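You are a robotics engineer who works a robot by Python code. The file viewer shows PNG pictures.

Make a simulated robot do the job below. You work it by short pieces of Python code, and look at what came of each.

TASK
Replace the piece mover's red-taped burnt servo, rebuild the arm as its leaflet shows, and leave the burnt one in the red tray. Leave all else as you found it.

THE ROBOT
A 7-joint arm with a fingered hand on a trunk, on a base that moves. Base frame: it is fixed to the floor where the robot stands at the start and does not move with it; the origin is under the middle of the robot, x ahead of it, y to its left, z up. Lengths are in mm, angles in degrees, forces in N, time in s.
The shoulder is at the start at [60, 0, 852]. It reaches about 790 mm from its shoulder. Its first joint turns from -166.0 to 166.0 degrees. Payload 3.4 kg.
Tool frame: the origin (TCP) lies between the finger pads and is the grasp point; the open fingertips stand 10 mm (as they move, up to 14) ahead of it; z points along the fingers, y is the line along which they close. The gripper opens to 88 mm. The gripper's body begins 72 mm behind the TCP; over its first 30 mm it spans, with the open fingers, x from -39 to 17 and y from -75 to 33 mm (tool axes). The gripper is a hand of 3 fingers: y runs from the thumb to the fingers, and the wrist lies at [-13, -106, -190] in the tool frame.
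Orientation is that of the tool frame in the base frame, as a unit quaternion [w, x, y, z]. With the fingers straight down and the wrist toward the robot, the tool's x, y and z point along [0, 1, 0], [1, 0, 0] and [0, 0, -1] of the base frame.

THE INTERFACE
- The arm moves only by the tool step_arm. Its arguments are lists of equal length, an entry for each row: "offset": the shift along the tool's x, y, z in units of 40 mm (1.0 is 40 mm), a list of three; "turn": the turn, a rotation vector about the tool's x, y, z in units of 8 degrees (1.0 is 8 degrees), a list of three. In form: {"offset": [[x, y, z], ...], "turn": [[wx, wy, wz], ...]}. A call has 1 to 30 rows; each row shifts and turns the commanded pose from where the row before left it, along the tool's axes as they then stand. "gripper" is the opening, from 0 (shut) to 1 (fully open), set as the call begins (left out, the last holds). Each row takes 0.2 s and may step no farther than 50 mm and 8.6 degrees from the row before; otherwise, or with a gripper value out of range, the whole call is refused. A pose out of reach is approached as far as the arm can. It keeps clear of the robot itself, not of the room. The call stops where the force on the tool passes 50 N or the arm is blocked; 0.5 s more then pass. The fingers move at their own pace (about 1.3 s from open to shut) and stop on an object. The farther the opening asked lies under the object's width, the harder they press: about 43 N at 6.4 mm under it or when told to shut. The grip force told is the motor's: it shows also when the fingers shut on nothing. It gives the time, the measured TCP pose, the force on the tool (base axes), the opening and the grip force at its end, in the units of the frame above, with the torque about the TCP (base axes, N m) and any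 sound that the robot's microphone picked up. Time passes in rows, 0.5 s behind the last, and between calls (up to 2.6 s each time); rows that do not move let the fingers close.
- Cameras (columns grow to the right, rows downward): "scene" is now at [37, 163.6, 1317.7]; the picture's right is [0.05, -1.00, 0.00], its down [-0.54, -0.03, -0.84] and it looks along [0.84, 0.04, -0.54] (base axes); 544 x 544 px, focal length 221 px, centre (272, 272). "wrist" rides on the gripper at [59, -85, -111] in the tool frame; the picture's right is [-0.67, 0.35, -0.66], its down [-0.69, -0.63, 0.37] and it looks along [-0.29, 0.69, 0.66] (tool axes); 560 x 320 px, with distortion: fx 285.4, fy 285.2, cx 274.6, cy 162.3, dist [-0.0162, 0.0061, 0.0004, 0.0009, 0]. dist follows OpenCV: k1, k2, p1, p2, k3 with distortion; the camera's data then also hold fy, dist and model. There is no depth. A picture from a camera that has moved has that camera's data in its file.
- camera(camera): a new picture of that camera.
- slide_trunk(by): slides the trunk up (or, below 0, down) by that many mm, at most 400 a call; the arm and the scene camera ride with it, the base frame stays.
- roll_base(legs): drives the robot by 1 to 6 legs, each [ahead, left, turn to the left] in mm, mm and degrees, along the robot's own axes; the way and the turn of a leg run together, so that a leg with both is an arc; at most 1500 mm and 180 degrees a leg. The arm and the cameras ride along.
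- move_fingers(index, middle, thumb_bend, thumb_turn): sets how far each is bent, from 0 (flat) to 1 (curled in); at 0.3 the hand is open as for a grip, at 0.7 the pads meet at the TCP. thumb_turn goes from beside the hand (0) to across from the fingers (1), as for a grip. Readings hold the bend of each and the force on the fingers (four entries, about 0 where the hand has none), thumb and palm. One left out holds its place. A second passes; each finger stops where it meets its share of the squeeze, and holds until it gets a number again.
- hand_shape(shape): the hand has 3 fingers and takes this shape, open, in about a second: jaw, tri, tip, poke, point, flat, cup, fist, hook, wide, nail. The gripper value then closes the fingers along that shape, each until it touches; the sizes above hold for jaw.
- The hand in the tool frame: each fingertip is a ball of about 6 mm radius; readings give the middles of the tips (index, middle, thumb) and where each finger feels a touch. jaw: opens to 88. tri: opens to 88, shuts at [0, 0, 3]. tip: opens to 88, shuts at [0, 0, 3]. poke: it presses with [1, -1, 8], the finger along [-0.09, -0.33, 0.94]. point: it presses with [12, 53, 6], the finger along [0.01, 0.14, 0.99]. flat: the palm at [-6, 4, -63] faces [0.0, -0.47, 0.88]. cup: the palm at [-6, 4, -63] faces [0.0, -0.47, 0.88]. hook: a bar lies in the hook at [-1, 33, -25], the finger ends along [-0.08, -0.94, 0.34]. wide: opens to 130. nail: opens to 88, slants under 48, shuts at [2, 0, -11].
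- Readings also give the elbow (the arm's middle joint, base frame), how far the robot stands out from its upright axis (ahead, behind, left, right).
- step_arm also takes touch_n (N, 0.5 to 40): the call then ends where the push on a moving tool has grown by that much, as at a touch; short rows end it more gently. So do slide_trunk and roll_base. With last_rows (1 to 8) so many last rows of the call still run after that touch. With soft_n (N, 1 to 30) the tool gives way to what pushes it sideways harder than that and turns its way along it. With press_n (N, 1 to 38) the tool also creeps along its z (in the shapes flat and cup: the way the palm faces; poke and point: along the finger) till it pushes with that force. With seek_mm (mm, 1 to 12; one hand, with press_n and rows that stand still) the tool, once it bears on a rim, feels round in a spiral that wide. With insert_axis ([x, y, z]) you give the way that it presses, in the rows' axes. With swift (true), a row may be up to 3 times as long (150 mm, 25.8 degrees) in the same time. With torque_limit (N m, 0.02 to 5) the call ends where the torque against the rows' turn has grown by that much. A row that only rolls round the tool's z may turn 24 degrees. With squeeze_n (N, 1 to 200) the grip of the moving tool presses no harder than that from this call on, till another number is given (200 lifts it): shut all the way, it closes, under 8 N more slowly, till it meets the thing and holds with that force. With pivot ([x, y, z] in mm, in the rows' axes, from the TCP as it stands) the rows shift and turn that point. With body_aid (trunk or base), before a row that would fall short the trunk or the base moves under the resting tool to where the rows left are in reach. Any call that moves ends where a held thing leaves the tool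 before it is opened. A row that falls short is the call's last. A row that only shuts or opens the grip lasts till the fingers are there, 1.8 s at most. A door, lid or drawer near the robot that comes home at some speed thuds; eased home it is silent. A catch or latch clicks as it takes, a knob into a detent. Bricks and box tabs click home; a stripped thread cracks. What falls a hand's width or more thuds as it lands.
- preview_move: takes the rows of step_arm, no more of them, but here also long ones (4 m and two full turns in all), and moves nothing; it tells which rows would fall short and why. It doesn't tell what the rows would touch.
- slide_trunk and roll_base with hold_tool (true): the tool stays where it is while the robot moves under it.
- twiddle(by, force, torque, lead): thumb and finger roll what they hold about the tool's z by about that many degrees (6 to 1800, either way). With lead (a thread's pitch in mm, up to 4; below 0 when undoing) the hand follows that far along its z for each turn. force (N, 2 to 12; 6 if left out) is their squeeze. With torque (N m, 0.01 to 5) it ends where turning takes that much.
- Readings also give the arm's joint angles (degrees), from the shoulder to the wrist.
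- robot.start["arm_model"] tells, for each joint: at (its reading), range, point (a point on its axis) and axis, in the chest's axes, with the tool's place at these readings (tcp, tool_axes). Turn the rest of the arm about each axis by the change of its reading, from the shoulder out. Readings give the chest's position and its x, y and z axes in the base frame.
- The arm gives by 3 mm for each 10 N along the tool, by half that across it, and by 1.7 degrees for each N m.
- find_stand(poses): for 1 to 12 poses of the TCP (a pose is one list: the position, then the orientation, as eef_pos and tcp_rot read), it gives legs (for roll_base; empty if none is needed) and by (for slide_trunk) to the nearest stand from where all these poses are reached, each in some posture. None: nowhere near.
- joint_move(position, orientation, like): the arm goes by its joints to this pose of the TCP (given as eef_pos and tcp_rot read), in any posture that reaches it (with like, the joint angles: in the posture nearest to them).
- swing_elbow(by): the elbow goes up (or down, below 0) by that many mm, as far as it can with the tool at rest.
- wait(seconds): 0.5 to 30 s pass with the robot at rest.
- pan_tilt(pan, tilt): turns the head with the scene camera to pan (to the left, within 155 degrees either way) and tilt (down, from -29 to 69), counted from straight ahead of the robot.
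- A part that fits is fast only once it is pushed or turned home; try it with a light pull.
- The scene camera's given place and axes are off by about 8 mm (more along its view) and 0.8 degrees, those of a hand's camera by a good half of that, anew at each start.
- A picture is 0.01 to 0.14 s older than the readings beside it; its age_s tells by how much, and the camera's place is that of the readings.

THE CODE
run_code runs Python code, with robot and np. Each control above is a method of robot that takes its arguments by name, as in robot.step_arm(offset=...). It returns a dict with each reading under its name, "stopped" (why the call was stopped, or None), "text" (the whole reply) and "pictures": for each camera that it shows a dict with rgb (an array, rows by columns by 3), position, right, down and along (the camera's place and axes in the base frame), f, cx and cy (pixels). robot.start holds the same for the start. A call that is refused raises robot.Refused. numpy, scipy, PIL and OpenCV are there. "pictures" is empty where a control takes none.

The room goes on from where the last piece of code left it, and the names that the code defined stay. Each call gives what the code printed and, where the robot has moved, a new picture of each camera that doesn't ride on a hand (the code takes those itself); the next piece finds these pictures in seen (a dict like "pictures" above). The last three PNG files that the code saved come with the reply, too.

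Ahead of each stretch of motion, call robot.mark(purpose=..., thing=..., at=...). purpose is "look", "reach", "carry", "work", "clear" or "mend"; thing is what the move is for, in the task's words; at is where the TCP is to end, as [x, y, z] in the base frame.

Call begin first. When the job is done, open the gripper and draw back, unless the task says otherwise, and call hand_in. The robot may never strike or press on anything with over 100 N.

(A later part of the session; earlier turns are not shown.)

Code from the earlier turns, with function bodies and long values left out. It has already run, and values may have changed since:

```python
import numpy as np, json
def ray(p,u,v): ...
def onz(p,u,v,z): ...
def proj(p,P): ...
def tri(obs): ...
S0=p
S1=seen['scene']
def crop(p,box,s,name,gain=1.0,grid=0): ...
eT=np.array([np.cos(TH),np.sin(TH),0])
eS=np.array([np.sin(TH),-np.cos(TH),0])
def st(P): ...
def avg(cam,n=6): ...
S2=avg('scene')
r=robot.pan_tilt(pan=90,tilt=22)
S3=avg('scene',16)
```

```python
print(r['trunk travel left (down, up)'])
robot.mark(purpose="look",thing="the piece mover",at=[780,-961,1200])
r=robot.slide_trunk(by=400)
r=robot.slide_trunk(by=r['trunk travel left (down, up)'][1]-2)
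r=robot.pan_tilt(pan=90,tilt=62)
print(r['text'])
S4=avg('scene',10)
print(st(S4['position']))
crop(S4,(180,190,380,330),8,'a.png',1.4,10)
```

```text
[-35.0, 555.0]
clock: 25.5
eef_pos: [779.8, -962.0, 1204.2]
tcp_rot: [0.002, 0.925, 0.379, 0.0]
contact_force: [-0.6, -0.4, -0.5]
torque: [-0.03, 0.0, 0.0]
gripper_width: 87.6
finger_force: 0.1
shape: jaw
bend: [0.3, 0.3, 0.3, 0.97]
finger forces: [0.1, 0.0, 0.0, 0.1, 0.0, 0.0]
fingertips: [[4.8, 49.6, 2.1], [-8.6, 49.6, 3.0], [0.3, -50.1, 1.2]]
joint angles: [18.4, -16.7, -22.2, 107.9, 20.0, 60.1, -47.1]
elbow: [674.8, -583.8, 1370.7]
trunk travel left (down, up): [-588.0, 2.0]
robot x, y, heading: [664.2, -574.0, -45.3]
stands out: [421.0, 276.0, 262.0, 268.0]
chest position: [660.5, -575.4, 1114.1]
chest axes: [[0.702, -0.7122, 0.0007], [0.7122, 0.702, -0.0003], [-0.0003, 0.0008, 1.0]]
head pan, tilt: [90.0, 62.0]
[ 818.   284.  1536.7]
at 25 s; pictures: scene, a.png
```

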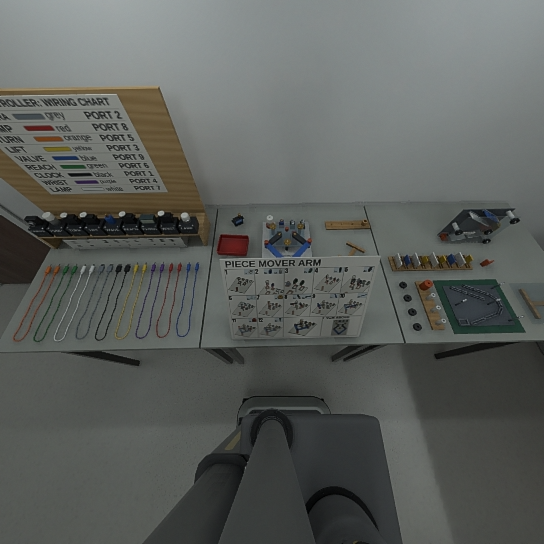

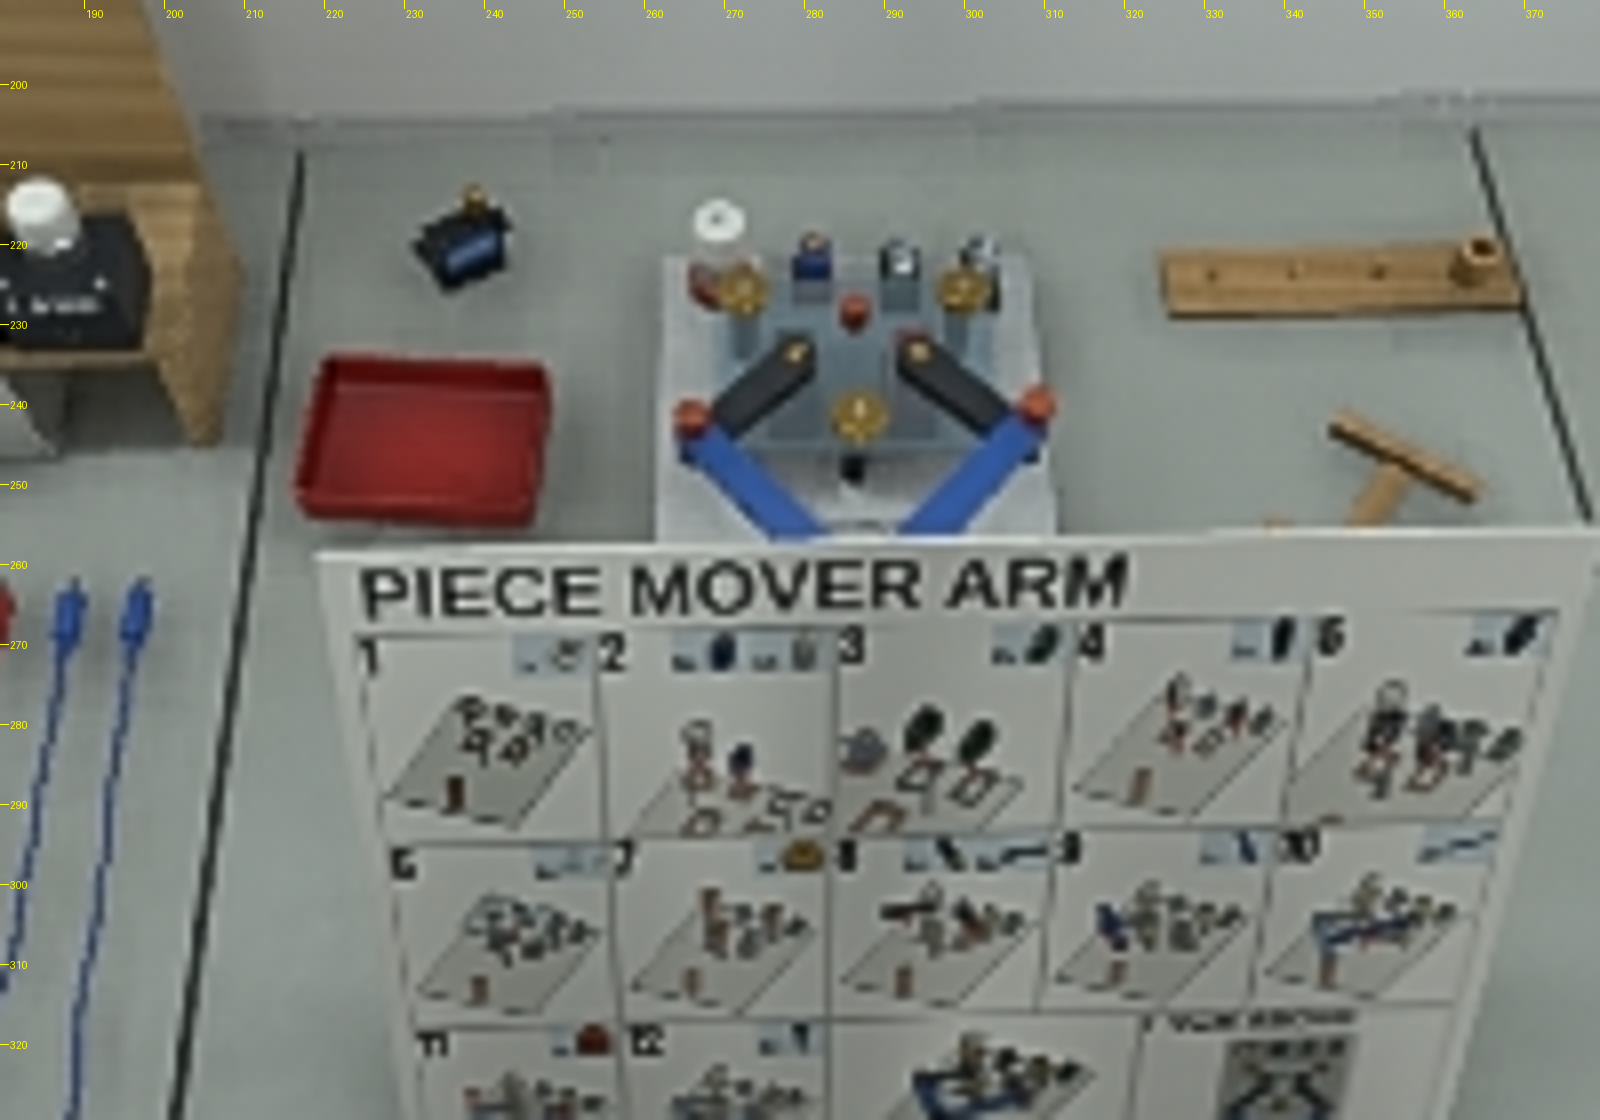

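```python
def T(obs):
    X,e=tri(obs); return st(X),np.round(e,1)
print('nutL',T([(S1,89.5,236),(S4,272.3,225.5),(S2,272.5,250)]))
print('nutR',T([(S1,105,225.5),(S4,299.7,225.3),(S2,306,250)]))
print('nutF',T([(S1,114,231),(S4,286.7,241.3)]))
print('knob',T([(S1,100,229.5),(S4,286.2,228),(S2,289.3,252)]))
print('capL',T([(S1,104.7,234),(S4,265.8,241)]))
print('capR',T([(S1,124.5,217.5),(S4,309.2,239.7)]))
print('motor',T([(S1,78,236.7),(S4,269.3,216.7),(S2,268.3,241.3)]))
print('spare shaft',T([(S1,49.7,255),(S4,238.6,213.7),(S2,232,238)]))
print('cup',T([(S4,364.5,220.3),(S2,382.5,247)]))
print('leaflet top L',T([(S1,115,201),(S2,190.8,259.7),(S3,149.5,188.5),(S4,218.7,258.3)]))
print('leaflet top R',T([(S1,163,172),(S2,434.5,255.7),(S3,513.5,187.7),(S4,380,254.7)]))
print('leaflet bot L',T([(S1,179,264),(S2,205.5,404.5),(S3,126,490)]))
for n,(u,v) in dict(bl=(217,208),br=(363.5,205.5),fl=(199.5,347),fr=(404,343),tray1=(219,253.5),tray2=(245,255),peg1=(331,224),peg3=(351.5,223.5),H1=(346,243),H2=(363.5,251)).items():
    print(n,st(onz(S4,u,v,795)))
print('pin',st(onz(S1,136,224.5,865)),st(onz(S1,141,240,800)))
crop(S4,(100,320,444,544),4,'a.png',1.8,20)
```

```text
nutL (array([826.8, 882.7, 824.4]), array([1.2, 0.7, 0.4]))
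nutR (array([940.7, 883.9, 821.3]), array([0.6, 0.4, 0.2]))
nutF (array([882.2, 805.6, 821.1]), array([1. , 0.9]))
knob (array([882.7, 867.1, 828. ]), array([1.3, 0.9, 0.3]))
capL (array([799.8, 787.4, 849.3]), array([1. , 0.9]))
capR (array([966.1, 788.7, 851.6]), array([0.6, 0.6]))
motor (array([814. , 925. , 828.7]), array([0.8, 0.5, 0.3]))
spare shaft (array([682.6, 953.4, 819.8]), array([0.6, 0.8, 0.5]))
cup (array([1227.5,  926.9,  796.6]), array([0.2, 0.2]))
leaflet top L (array([ 679.7,  593.5, 1040.4]), array([1.1, 0.5, 2.7, 1.2]))
leaflet top R (array([1112.2,  600.4, 1036.6]), array([2.1, 1.7, 8.5, 0.5]))
leaflet bot L (array([679. , 440.7, 774.5]), array([2.1, 2.8, 4.3]))
bl [ 580.  1007.1  795. ]
br [1242.6 1014.5  795. ]
fl [586.3 407.  795. ]
fr [1249.5  411.4  795. ]
tray1 [613.3 764.  795. ]
tray2 [717.2 755.7 795. ]
peg1 [1080.4  909.   795. ]
peg3 [1169.2  910.7  795. ]
H1 [1128.1  808.9  795. ]
H2 [1191.7  769.   795. ]
pin [862.1 680.1 865. ] [835.9 669.1 800. ]
at 25 s; pictures: a.png
```

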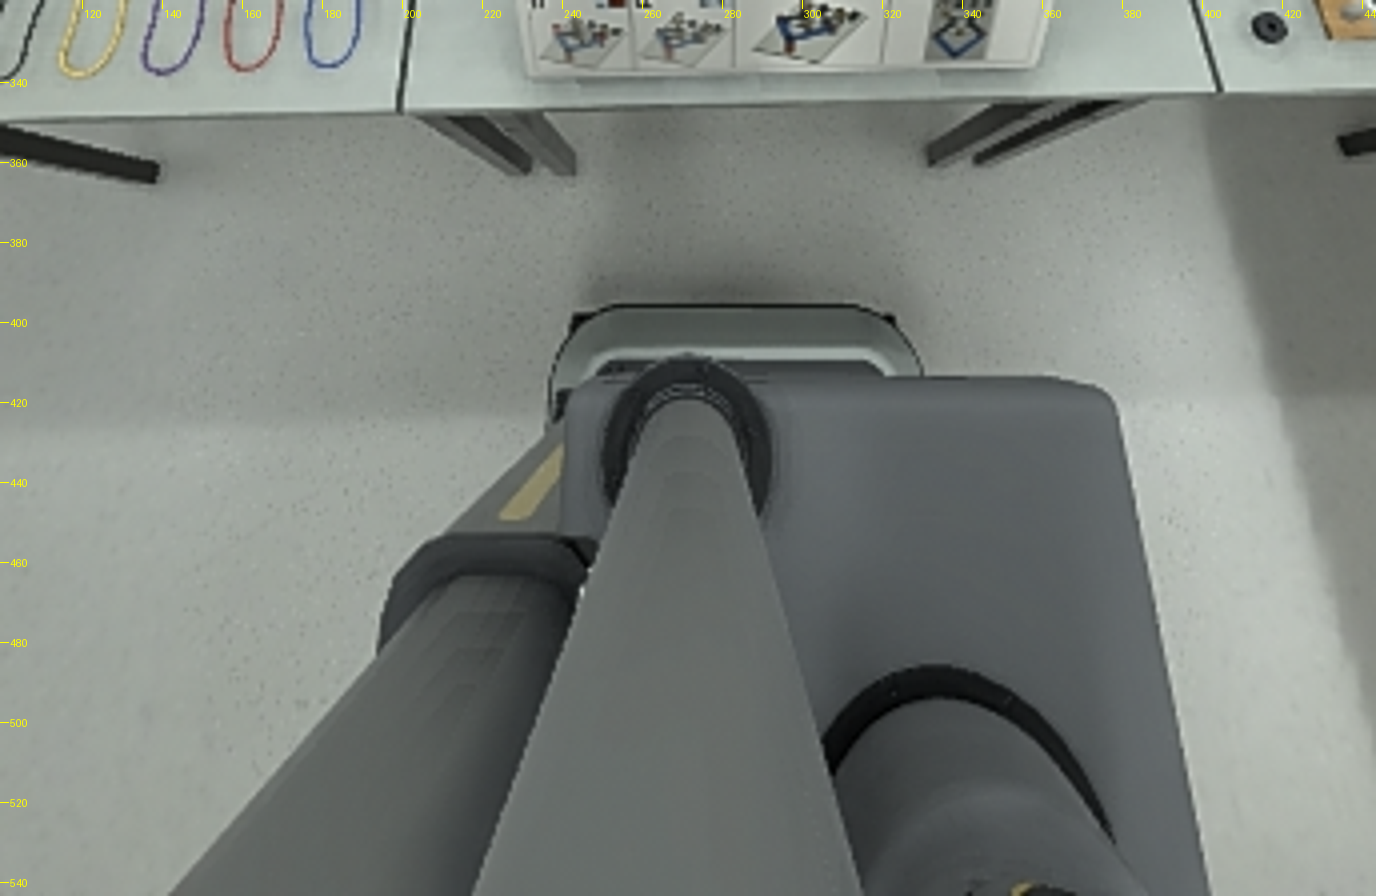

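```python
print('legs',[st(onz(S4,u,v,0)) for u,v in [(232,362),(243.5,363),(243.5,357),(331,360),(332,356),(343,360)]])
print('junc',T([(S0,353.5,301),(S1,177,280.5),(S2,152,421),(S4,199.5,347)]))
print('junc2',T([(S1,213,211.5),(S2,488.5,411),(S4,404,343)]))
print('back',T([(S2,209,237.5),(S4,217,208)]),T([(S1,112,211.7),(S2,377.5,234),(S4,363.5,205.5)]))
print('robot',st(r['robot x, y, heading']),st(r['chest position']))
for z in (840,874,900):
    print(z,[st(onz(S4,u,v,z)) for u,v in [(241,416),(378,414),(400,540),(271,432),(335,486)]])
for z in (100,150,200,250,300):
    print(z,[st(onz(S4,u,v,z)) for u,v in [(283,395.5),(236.5,415),(330,412)]])
print(T([(S2,290,513),(S4,283,395.5)]))
w=robot.camera(camera='wrist')['pictures']['wrist']
crop(w,(0,0,560,320),2,'a.png',1.5)
```

```text
legs [array([561.8, 442.9,   0. ]), array([636.7, 436. ,   0. ]), array([634.9, 472.5,   0. ]), array([1205.3,  447.2,    0. ]), array([1215.3,  471.6,    0. ]), array([1283.4,  446.2,    0. ])]
junc (array([577.3, 413.8, 772.2]), array([0.2, 2.8, 3.3, 1. ]))
junc2 (array([1273.7,  424. ,  757.1]), array([1.7, 4.8, 1.9]))
back (array([ 570.6, 1039.7,  761.9]), array([0.3, 0.3])) (array([1266.4, 1059.9,  756.9]), array([0.9, 0.8, 1.2]))
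robot [875.9  59.2 -45.3] [ 874.2   55.6 1114.1]
840 [array([735.5, 222.2, 840. ]), array([1100.4,  222.2,  840. ]), array([1093.2,   -8.9,  840. ]), array([814.7, 186.5, 840. ]), array([964.7,  80.4, 840. ])]
874 [array([739.5, 225.2, 874. ]), array([1086.6,  225.2,  874. ]), array([1079.8,    5.4,  874. ]), array([814.9, 191.3, 874. ]), array([957.6,  90.4, 874. ])]
900 [array([742.6, 227.5, 900. ]), array([1076. ,  227.5,  900. ]), array([1069.5,   16.3,  900. ]), array([815. , 194.9, 900. ]), array([952.1,  98. , 900. ])]
100 [array([881.2, 251.6, 100. ]), array([622.9, 161.5, 100. ]), array([1137.6,  169. ,  100. ])]
150 [array([879. , 252.8, 150. ]), array([629.6, 165.7, 150. ]), array([1126.5,  173.1,  150. ])]
200 [array([876.8, 253.9, 200. ]), array([636.4, 170. , 200. ]), array([1115.4,  177.1,  200. ])]
250 [array([874.6, 255. , 250. ]), array([643.2, 174.3, 250. ]), array([1104.3,  181.1,  250. ])]
300 [array([872.4, 256.2, 300. ]), array([650. , 178.5, 300. ]), array([1093.1,  185.1,  300. ])]
(array([876.3, 255.1, 234.1]), array([0.4, 0.2]))
at 25 s; pictures: a.png
```

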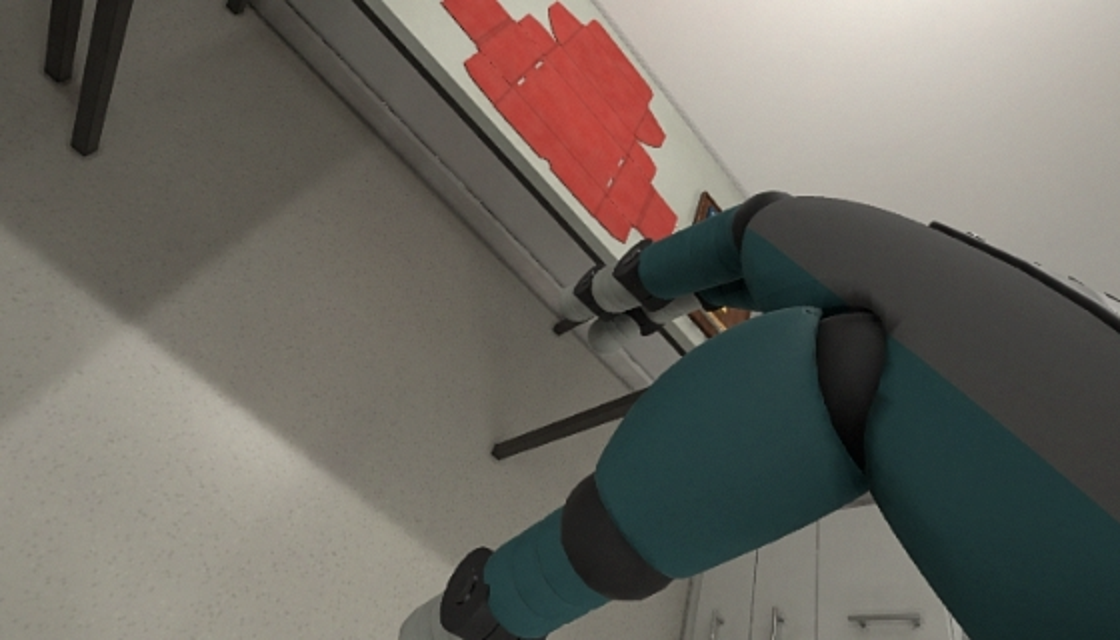

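```python
from scipy.spatial.transform import Rotation as Rot
def tochest(p,rd):
    c=np.array(rd['chest position']);A=np.array(rd['chest axes'])
    q=dict(p); q['position']=A@(np.array(p['position'])-c)
    for k in('right','down','along'): q[k]=A@np.array(p[k])
    return q
c0=tochest(S0,robot.start); c1=tochest(S1,robot.start); c4=tochest(S4,r)
print(c0['position'],c1['position'],c4['position'])
print(tri([(c0,264.5,508),(c1,175,528),(c4,377,416)]))
for z in(-240,-280,-320,-360,-400):
    print(z,np.round([onz(c0,330,510.5,z),onz(c0,262,530,z),onz(c0,420,540,z),onz(c4,340,413.5,z),onz(c4,390,480,z),onz(c4,241,440,z)]).tolist())
def P(s,t,z): return s*eS+t*eT+np.array([0,0,z])
def Rtool(yaw,tiltx=0,tilty=0):
    # yaw: tool y measured from +t, positive to the left (ccw)
    a=np.radians(yaw); y=np.cos(a)*eT-np.sin(a)*eS; z=np.array([0,0,-1.]); x=np.cross(y,z)
    return np.stack([x,y,z],1)@Rot.from_rotvec(np.radians([tiltx,tilty,0])).as_matrix()
def quat(R):
    q=Rot.from_matrix(R).as_quat(); return [float(q[3]),float(q[0]),float(q[1]),float(q[2])]
def pose(p,R): return [float(x) for x in p]+quat(R)
for nm,ps in dict(mover=[pose(P(882,700,860),Rtool(90)),pose(P(827,883,822),Rtool(0)),pose(P(940,883,822),Rtool(0))],spare=[pose(P(682,950,795),Rtool(25))],cup=[pose(P(1230,935,830),Rtool(0))]).items():
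    f=robot.find_stand(poses=ps); print(nm,f)
```

```text
[ 37.92592 163.06032 465.62264] [  6.91962  90.96302 456.62271] [-58.76596 227.56956 422.72531]
(array([135.39870476, 181.47087404, -70.08453338]), [0.4446563984496121, 2.303667334892339, 1.8157007273484116])
-240 [[171.0, 42.0, -240.0], [135.0, 189.0, -240.0], [138.0, -135.0, -240.0], [114.0, 173.0, -240.0], [209.0, 46.0, -240.0], [-134.0, 119.0, -240.0]]
-280 [[178.0, 35.0, -280.0], [140.0, 191.0, -280.0], [144.0, -152.0, -280.0], [124.0, 170.0, -280.0], [225.0, 35.0, -280.0], [-138.0, 113.0, -280.0]]
-320 [[186.0, 28.0, -320.0], [146.0, 192.0, -320.0], [150.0, -169.0, -320.0], [135.0, 167.0, -320.0], [241.0, 24.0, -320.0], [-143.0, 106.0, -320.0]]
-360 [[193.0, 21.0, -360.0], [151.0, 194.0, -360.0], [155.0, -186.0, -360.0], [145.0, 164.0, -360.0], [257.0, 13.0, -360.0], [-147.0, 100.0, -360.0]]
-400 [[201.0, 14.0, -400.0], [157.0, 195.0, -400.0], [161.0, -203.0, -400.0], [155.0, 160.0, -400.0], [273.0, 2.0, -400.0], [-152.0, 93.0, -400.0]]
mover {'stopped': None, 'text': 'legs: [[0.0, 225.0, 0.0], [0.0, 0.0, 90.0]]\nby: 0.0', 'legs': [[0.0, 225.0, 0.0], [0.0, 0.0, 90.0]], 'by': 0.0, 'pictures': {}}
spare {'stopped': None, 'text': 'legs: [[0.0, 375.0, 0.0], [0.0, 0.0, 90.0]]\nby: -300.0', 'legs': [[0.0, 375.0, 0.0], [0.0, 0.0, 90.0]], 'by': -300.0, 'pictures': {}}
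cup {'stopped': None, 'text': 'legs: [[675.0, 450.0, 0.0], [0.0, 0.0, 90.0]]\nby: 0.0', 'legs': [[675.0, 450.0, 0.0], [0.0, 0.0, 90.0]], 'by': 0.0, 'pictures': {}}
at 25 s; pictures: scene
```

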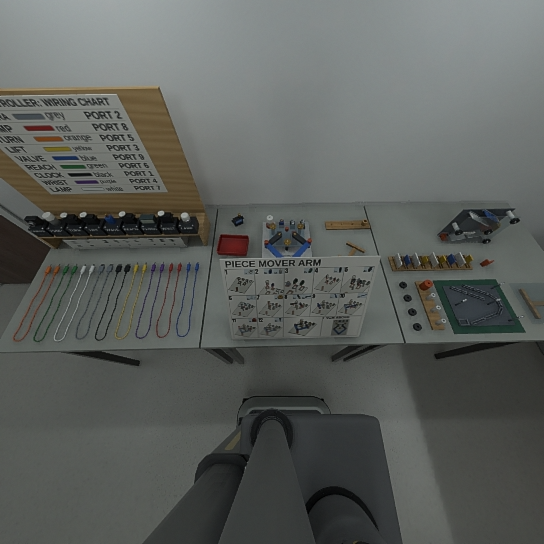

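```python
pts=[(305.5,511),(311,497),(320,489.5),(333.7,486),(348,489.5),(362,501),(372,515),(378,529)]
def fitc(Q):
    Q=np.array(Q)[:,:2];A=np.c_[2*Q,np.ones(len(Q))];x=np.linalg.lstsq(A,(Q**2).sum(1),rcond=None)[0]
    return np.round(x[:2],1),round(float(np.sqrt(x[2]+x[0]**2+x[1]**2)),1)
for z in(-60,-100,-140,-180,-240): print(z,fitc([onz(c4,u,v,z) for u,v in pts]))
crop(S1,(150,340,544,544),4,'a.png',2.2,20)
crop(S4,(130,380,430,544),5,'b.png',2.2,20)
```

```text
-60 (array([43.7, 28.3]), 59.8)
-100 (array([52.2, 11.7]), 64.8)
-140 (array([60.7, -4.8]), 69.7)
-180 (array([ 69.2, -21.3]), 74.7)
-240 (array([ 81.9, -46.1]), 82.1)
at 25 s; pictures: a.png, b.png
```

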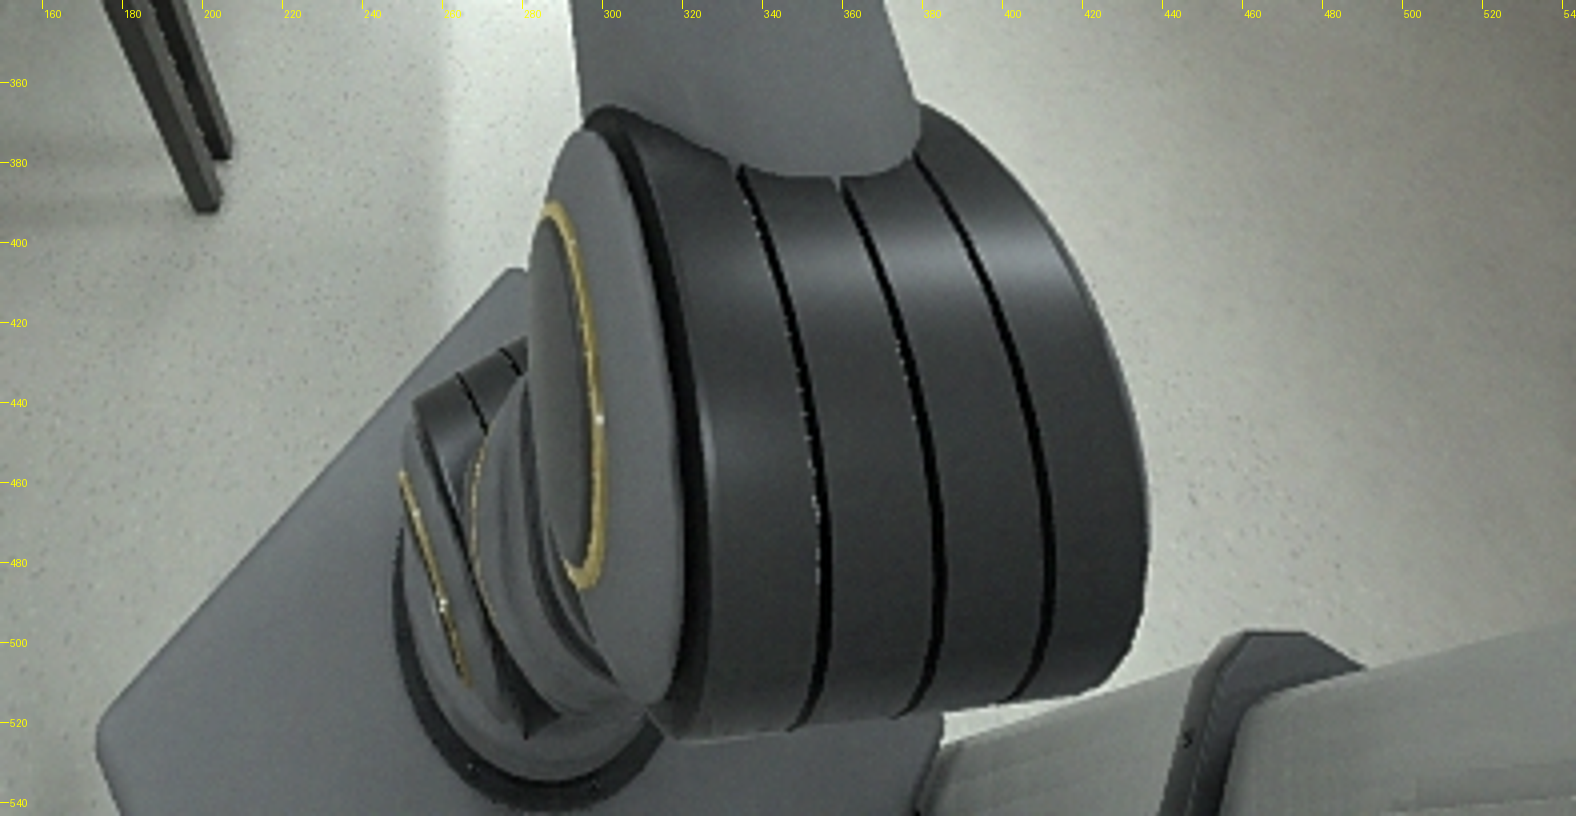

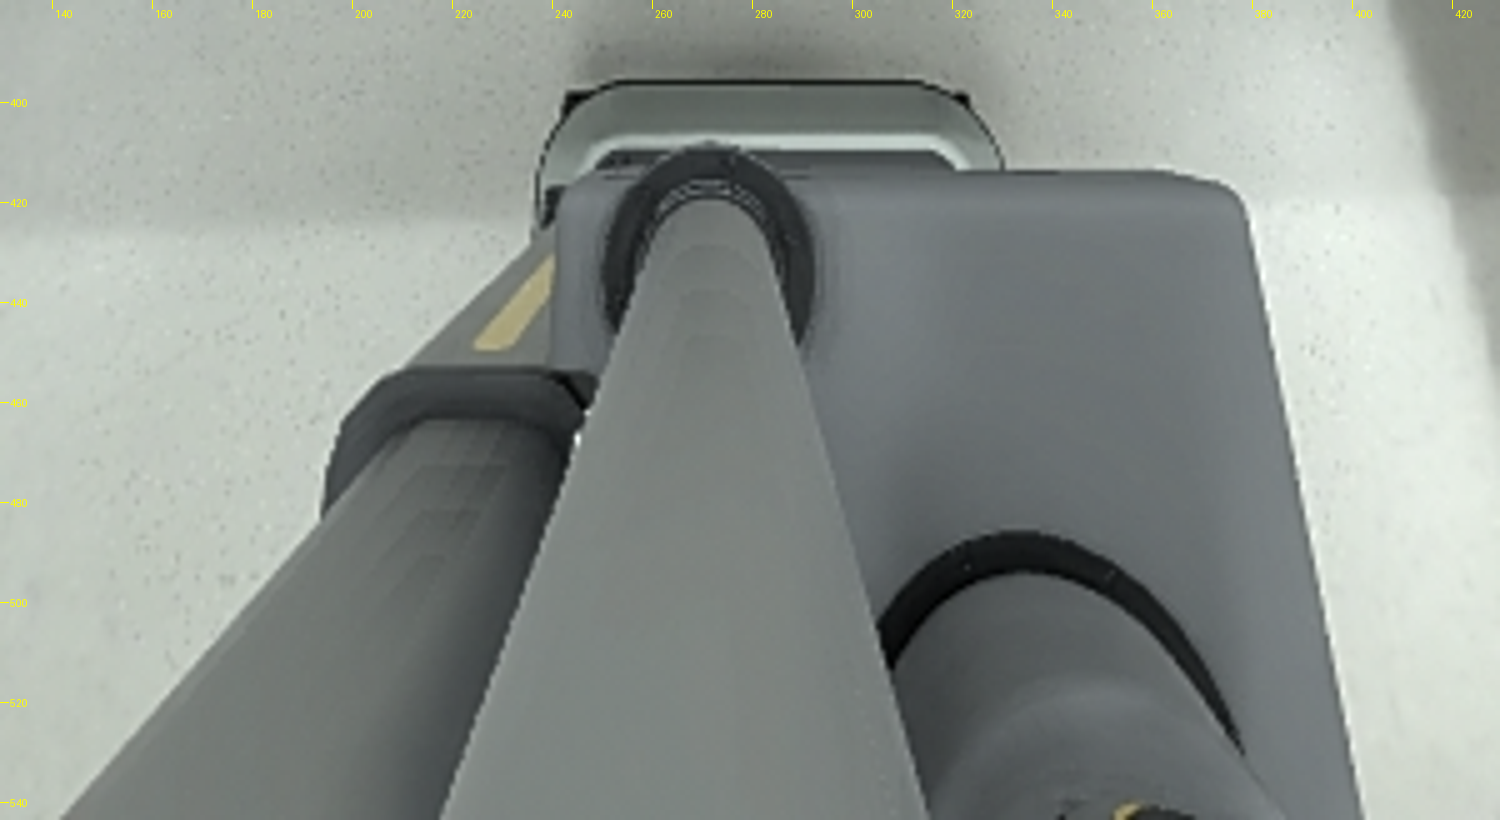

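```python
robot.mark(purpose="reach",thing="the piece mover (stand before its table)",at=[float(x) for x in P(1105,540,1204)])
r=robot.pan_tilt(pan=-8,tilt=64)
r=robot.roll_base(legs=[[43,0,0],[0,0,91],[120,0,0]])
print(r['text']); print(st(r['robot x, y, heading']),st(r['chest position']))
S5=avg('scene',6)
print(st(S5['position']))
crop(S5,(120,170,440,470),4,'a.png',1.7,20)
```

```text
clock: 33.3
eef_pos: [1159.8, -404.3, 1205.8]
tcp_rot: [-0.001, 0.385, 0.923, 0.0]
contact_force: [-0.3, 1.0, 0.5]
torque: [0.02, 0.02, -0.01]
gripper_width: 87.6
finger_force: 0.1
shape: jaw
bend: [0.3, 0.3, 0.3, 0.97]
finger forces: [0.0, 0.1, 0.0, 0.0, 0.1, 0.1]
fingertips: [[4.8, 49.6, 2.1], [-8.6, 49.6, 3.0], [0.3, -50.1, 1.2]]
joint angles: [18.4, -16.8, -22.1, 107.9, 19.9, 60.2, -47.0]
elbow: [789.2, -509.2, 1373.7]
trunk travel left (down, up): [-588.0, 2.0]
robot x, y, heading: [777.1, -522.2, 44.6]
stands out: [420.0, 264.0, 272.0, 265.0]
chest position: [776.3, -524.3, 1114.6]
chest axes: [[0.7107, 0.7035, 0.0018], [-0.7035, 0.7107, -0.0003], [-0.0015, -0.001, 1.0]]
head pan, tilt: [-8.1, 63.9]
[919.7 175.4  44.6] [ 920.6  173.4 1114.6]
[ 771.7  180.  1534.5]
at 33 s; pictures: scene, a.png
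```

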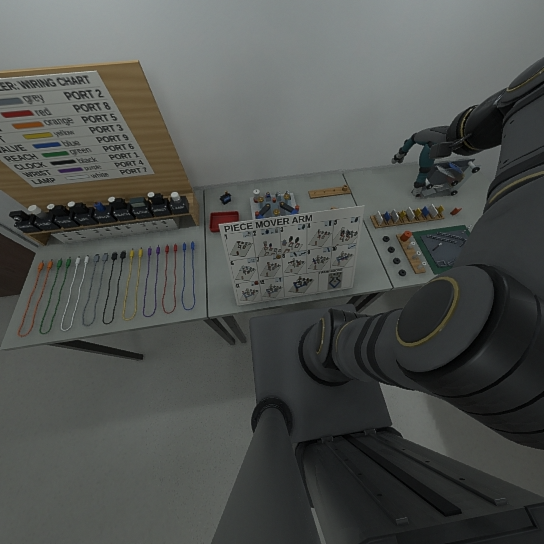

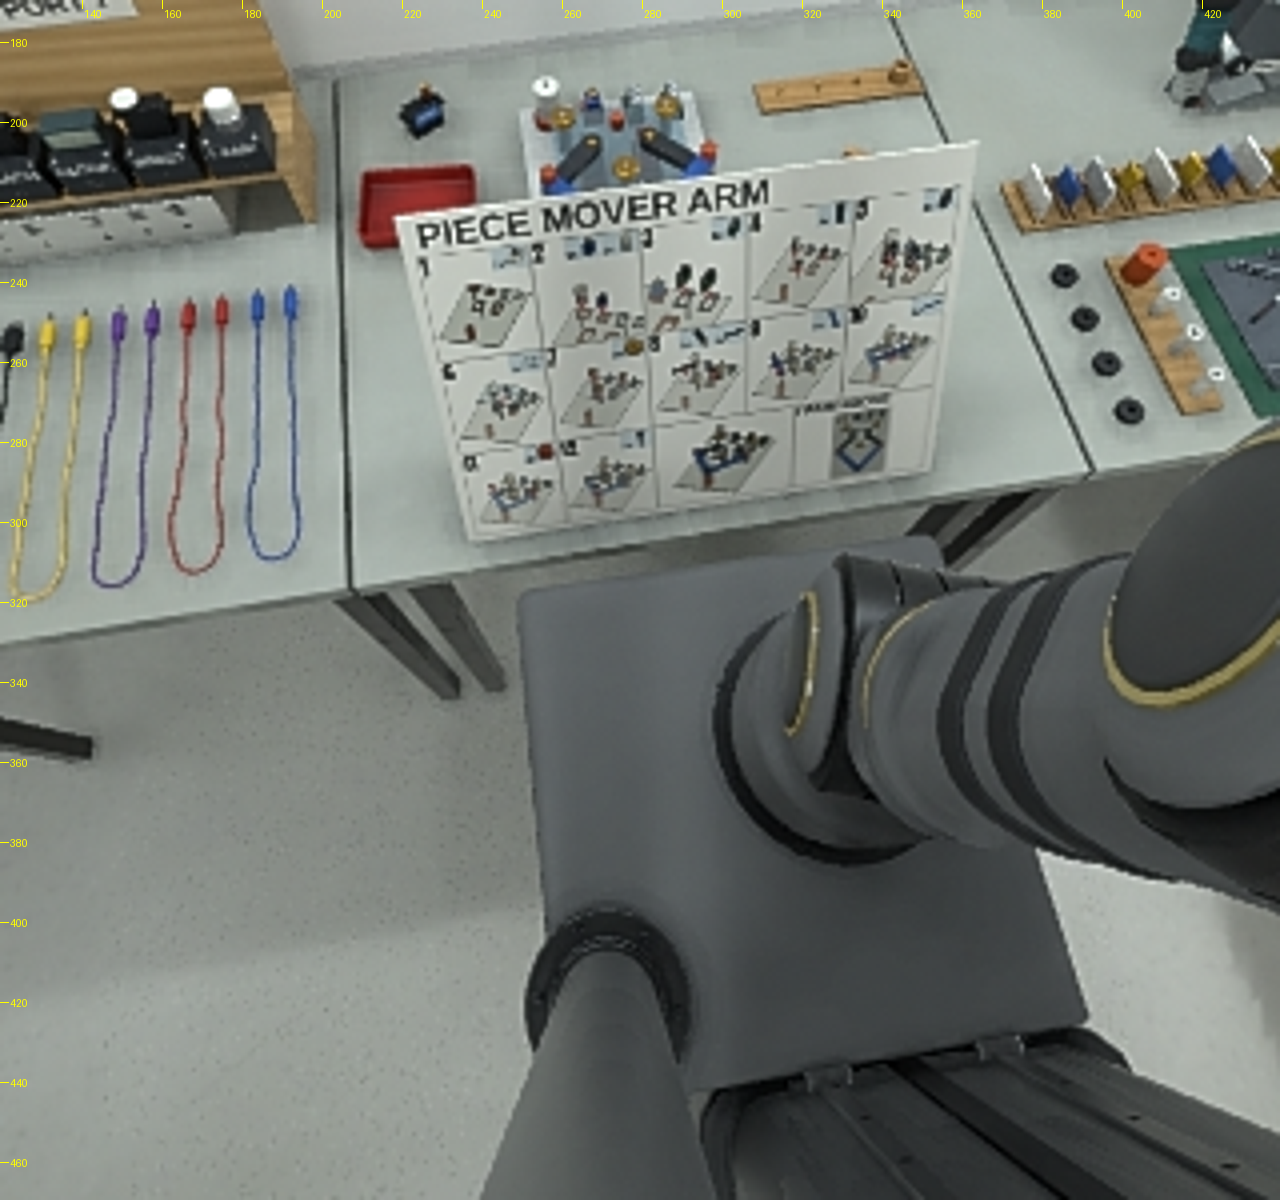

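```python
print('legL',T([(S4,243.5,363),(S5,245.5,341.5)]),st(onz(S5,245.5,341.5,0)))
print('leaflet top L',T([(S1,115,201),(S2,190.8,259.7),(S3,149.5,188.5),(S4,218.7,258.3),(S5,218.3,223.5)]))
print('leaflet top R',T([(S2,434.5,255.7),(S3,513.5,187.7),(S4,380,254.7),(S5,364,204.5)]))
print('leaflet bot L',T([(S2,205.5,404.5),(S3,126,490),(S5,236.3,304.3)]))
print('leaflet bot R',T([(S2,411,399),(S4,359,336),(S5,352.3,287.5)]))
print('deck',[st(onz(S5,u,v,962)) for u,v in [(249,317.5),(300,310),(352,303.5),(391,424)]])
W1=avg('wrist',6)
crop(W1,(0,0,560,320),3,'a.png',1.4,20)
```

```text
legL (array([634.2, 436.9,   1.9]), array([0.4, 0.4])) [631.3 438.3   0. ]
leaflet top L (array([ 680.4,  593.3, 1040.2]), array([1.3, 0.3, 3. , 1. , 0.8]))
leaflet top R (array([1107. ,  593.5, 1044.4]), array([0.1, 1.2, 0.1, 0.4]))
leaflet bot L (array([683.4, 435.2, 782.8]), array([0.9, 1.7, 0.8]))
leaflet bot R (array([1111.1,  438.1,  782.8]), array([0.3, 0.4, 0.5]))
deck [array([734.4, 335.5, 962. ]), array([870.9, 335.1, 962. ]), array([1013.5,  331.6,  962. ]), array([1013.1,   57.6,  962. ])]
at 33 s; pictures: a.png
```

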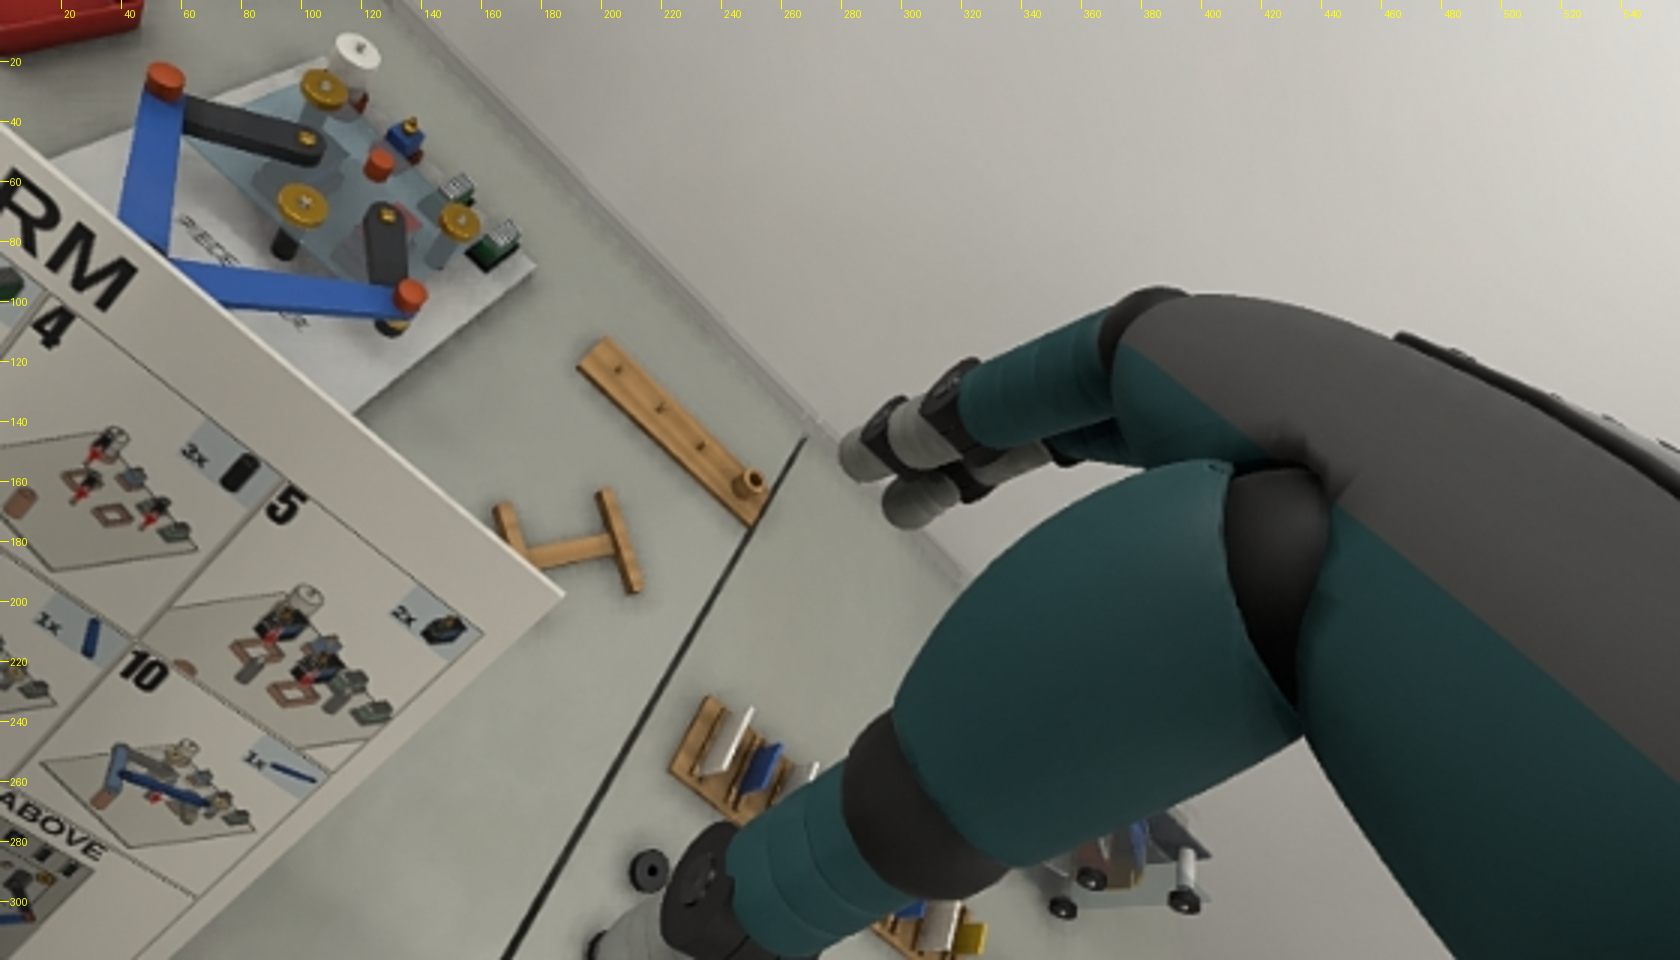

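```python
robot.mark(purpose="reach",thing="the piece mover (stand before its table)",at=[float(x) for x in P(1108,648,1204)])
r=robot.roll_base(legs=[[118,2,0]])
print(r['text']); print(st(r['robot x, y, heading']),st(r['chest position']))
S6=avg('scene',6); W2=avg('wrist',6)
crop(W2,(0,0,560,320),3,'a.png',1.4,20)
crop(S6,(190,180,390,350),7,'b.png',1.5,10)
```

```text
clock: 34.8
eef_pos: [1244.0, -321.8, 1205.4]
tcp_rot: [-0.001, 0.385, 0.923, 0.0]
contact_force: [0.9, -0.3, -0.1]
torque: [0.02, 0.03, 0.04]
gripper_width: 87.6
finger_force: 0.1
shape: jaw
bend: [0.3, 0.3, 0.3, 0.97]
finger forces: [0.1, 0.0, 0.0, 0.0, 0.0, 0.0]
fingertips: [[4.8, 49.6, 2.1], [-8.6, 49.6, 3.0], [0.3, -50.1, 1.2]]
joint angles: [18.4, -16.7, -22.1, 107.9, 19.9, 60.2, -47.0]
elbow: [868.4, -428.5, 1375.2]
trunk travel left (down, up): [-588.0, 2.0]
robot x, y, heading: [856.8, -437.8, 44.7]
stands out: [421.0, 264.0, 271.0, 263.0]
chest position: [859.3, -439.6, 1115.2]
chest axes: [[0.7107, 0.7035, 0.0004], [-0.7035, 0.7107, -0.0003], [-0.0005, -0.0001, 1.0]]
head pan, tilt: [-8.1, 63.9]
[917.  291.5  44.7] [ 920.   292.  1115.2]
at 35 s; pictures: scene, a.png, b.png
```

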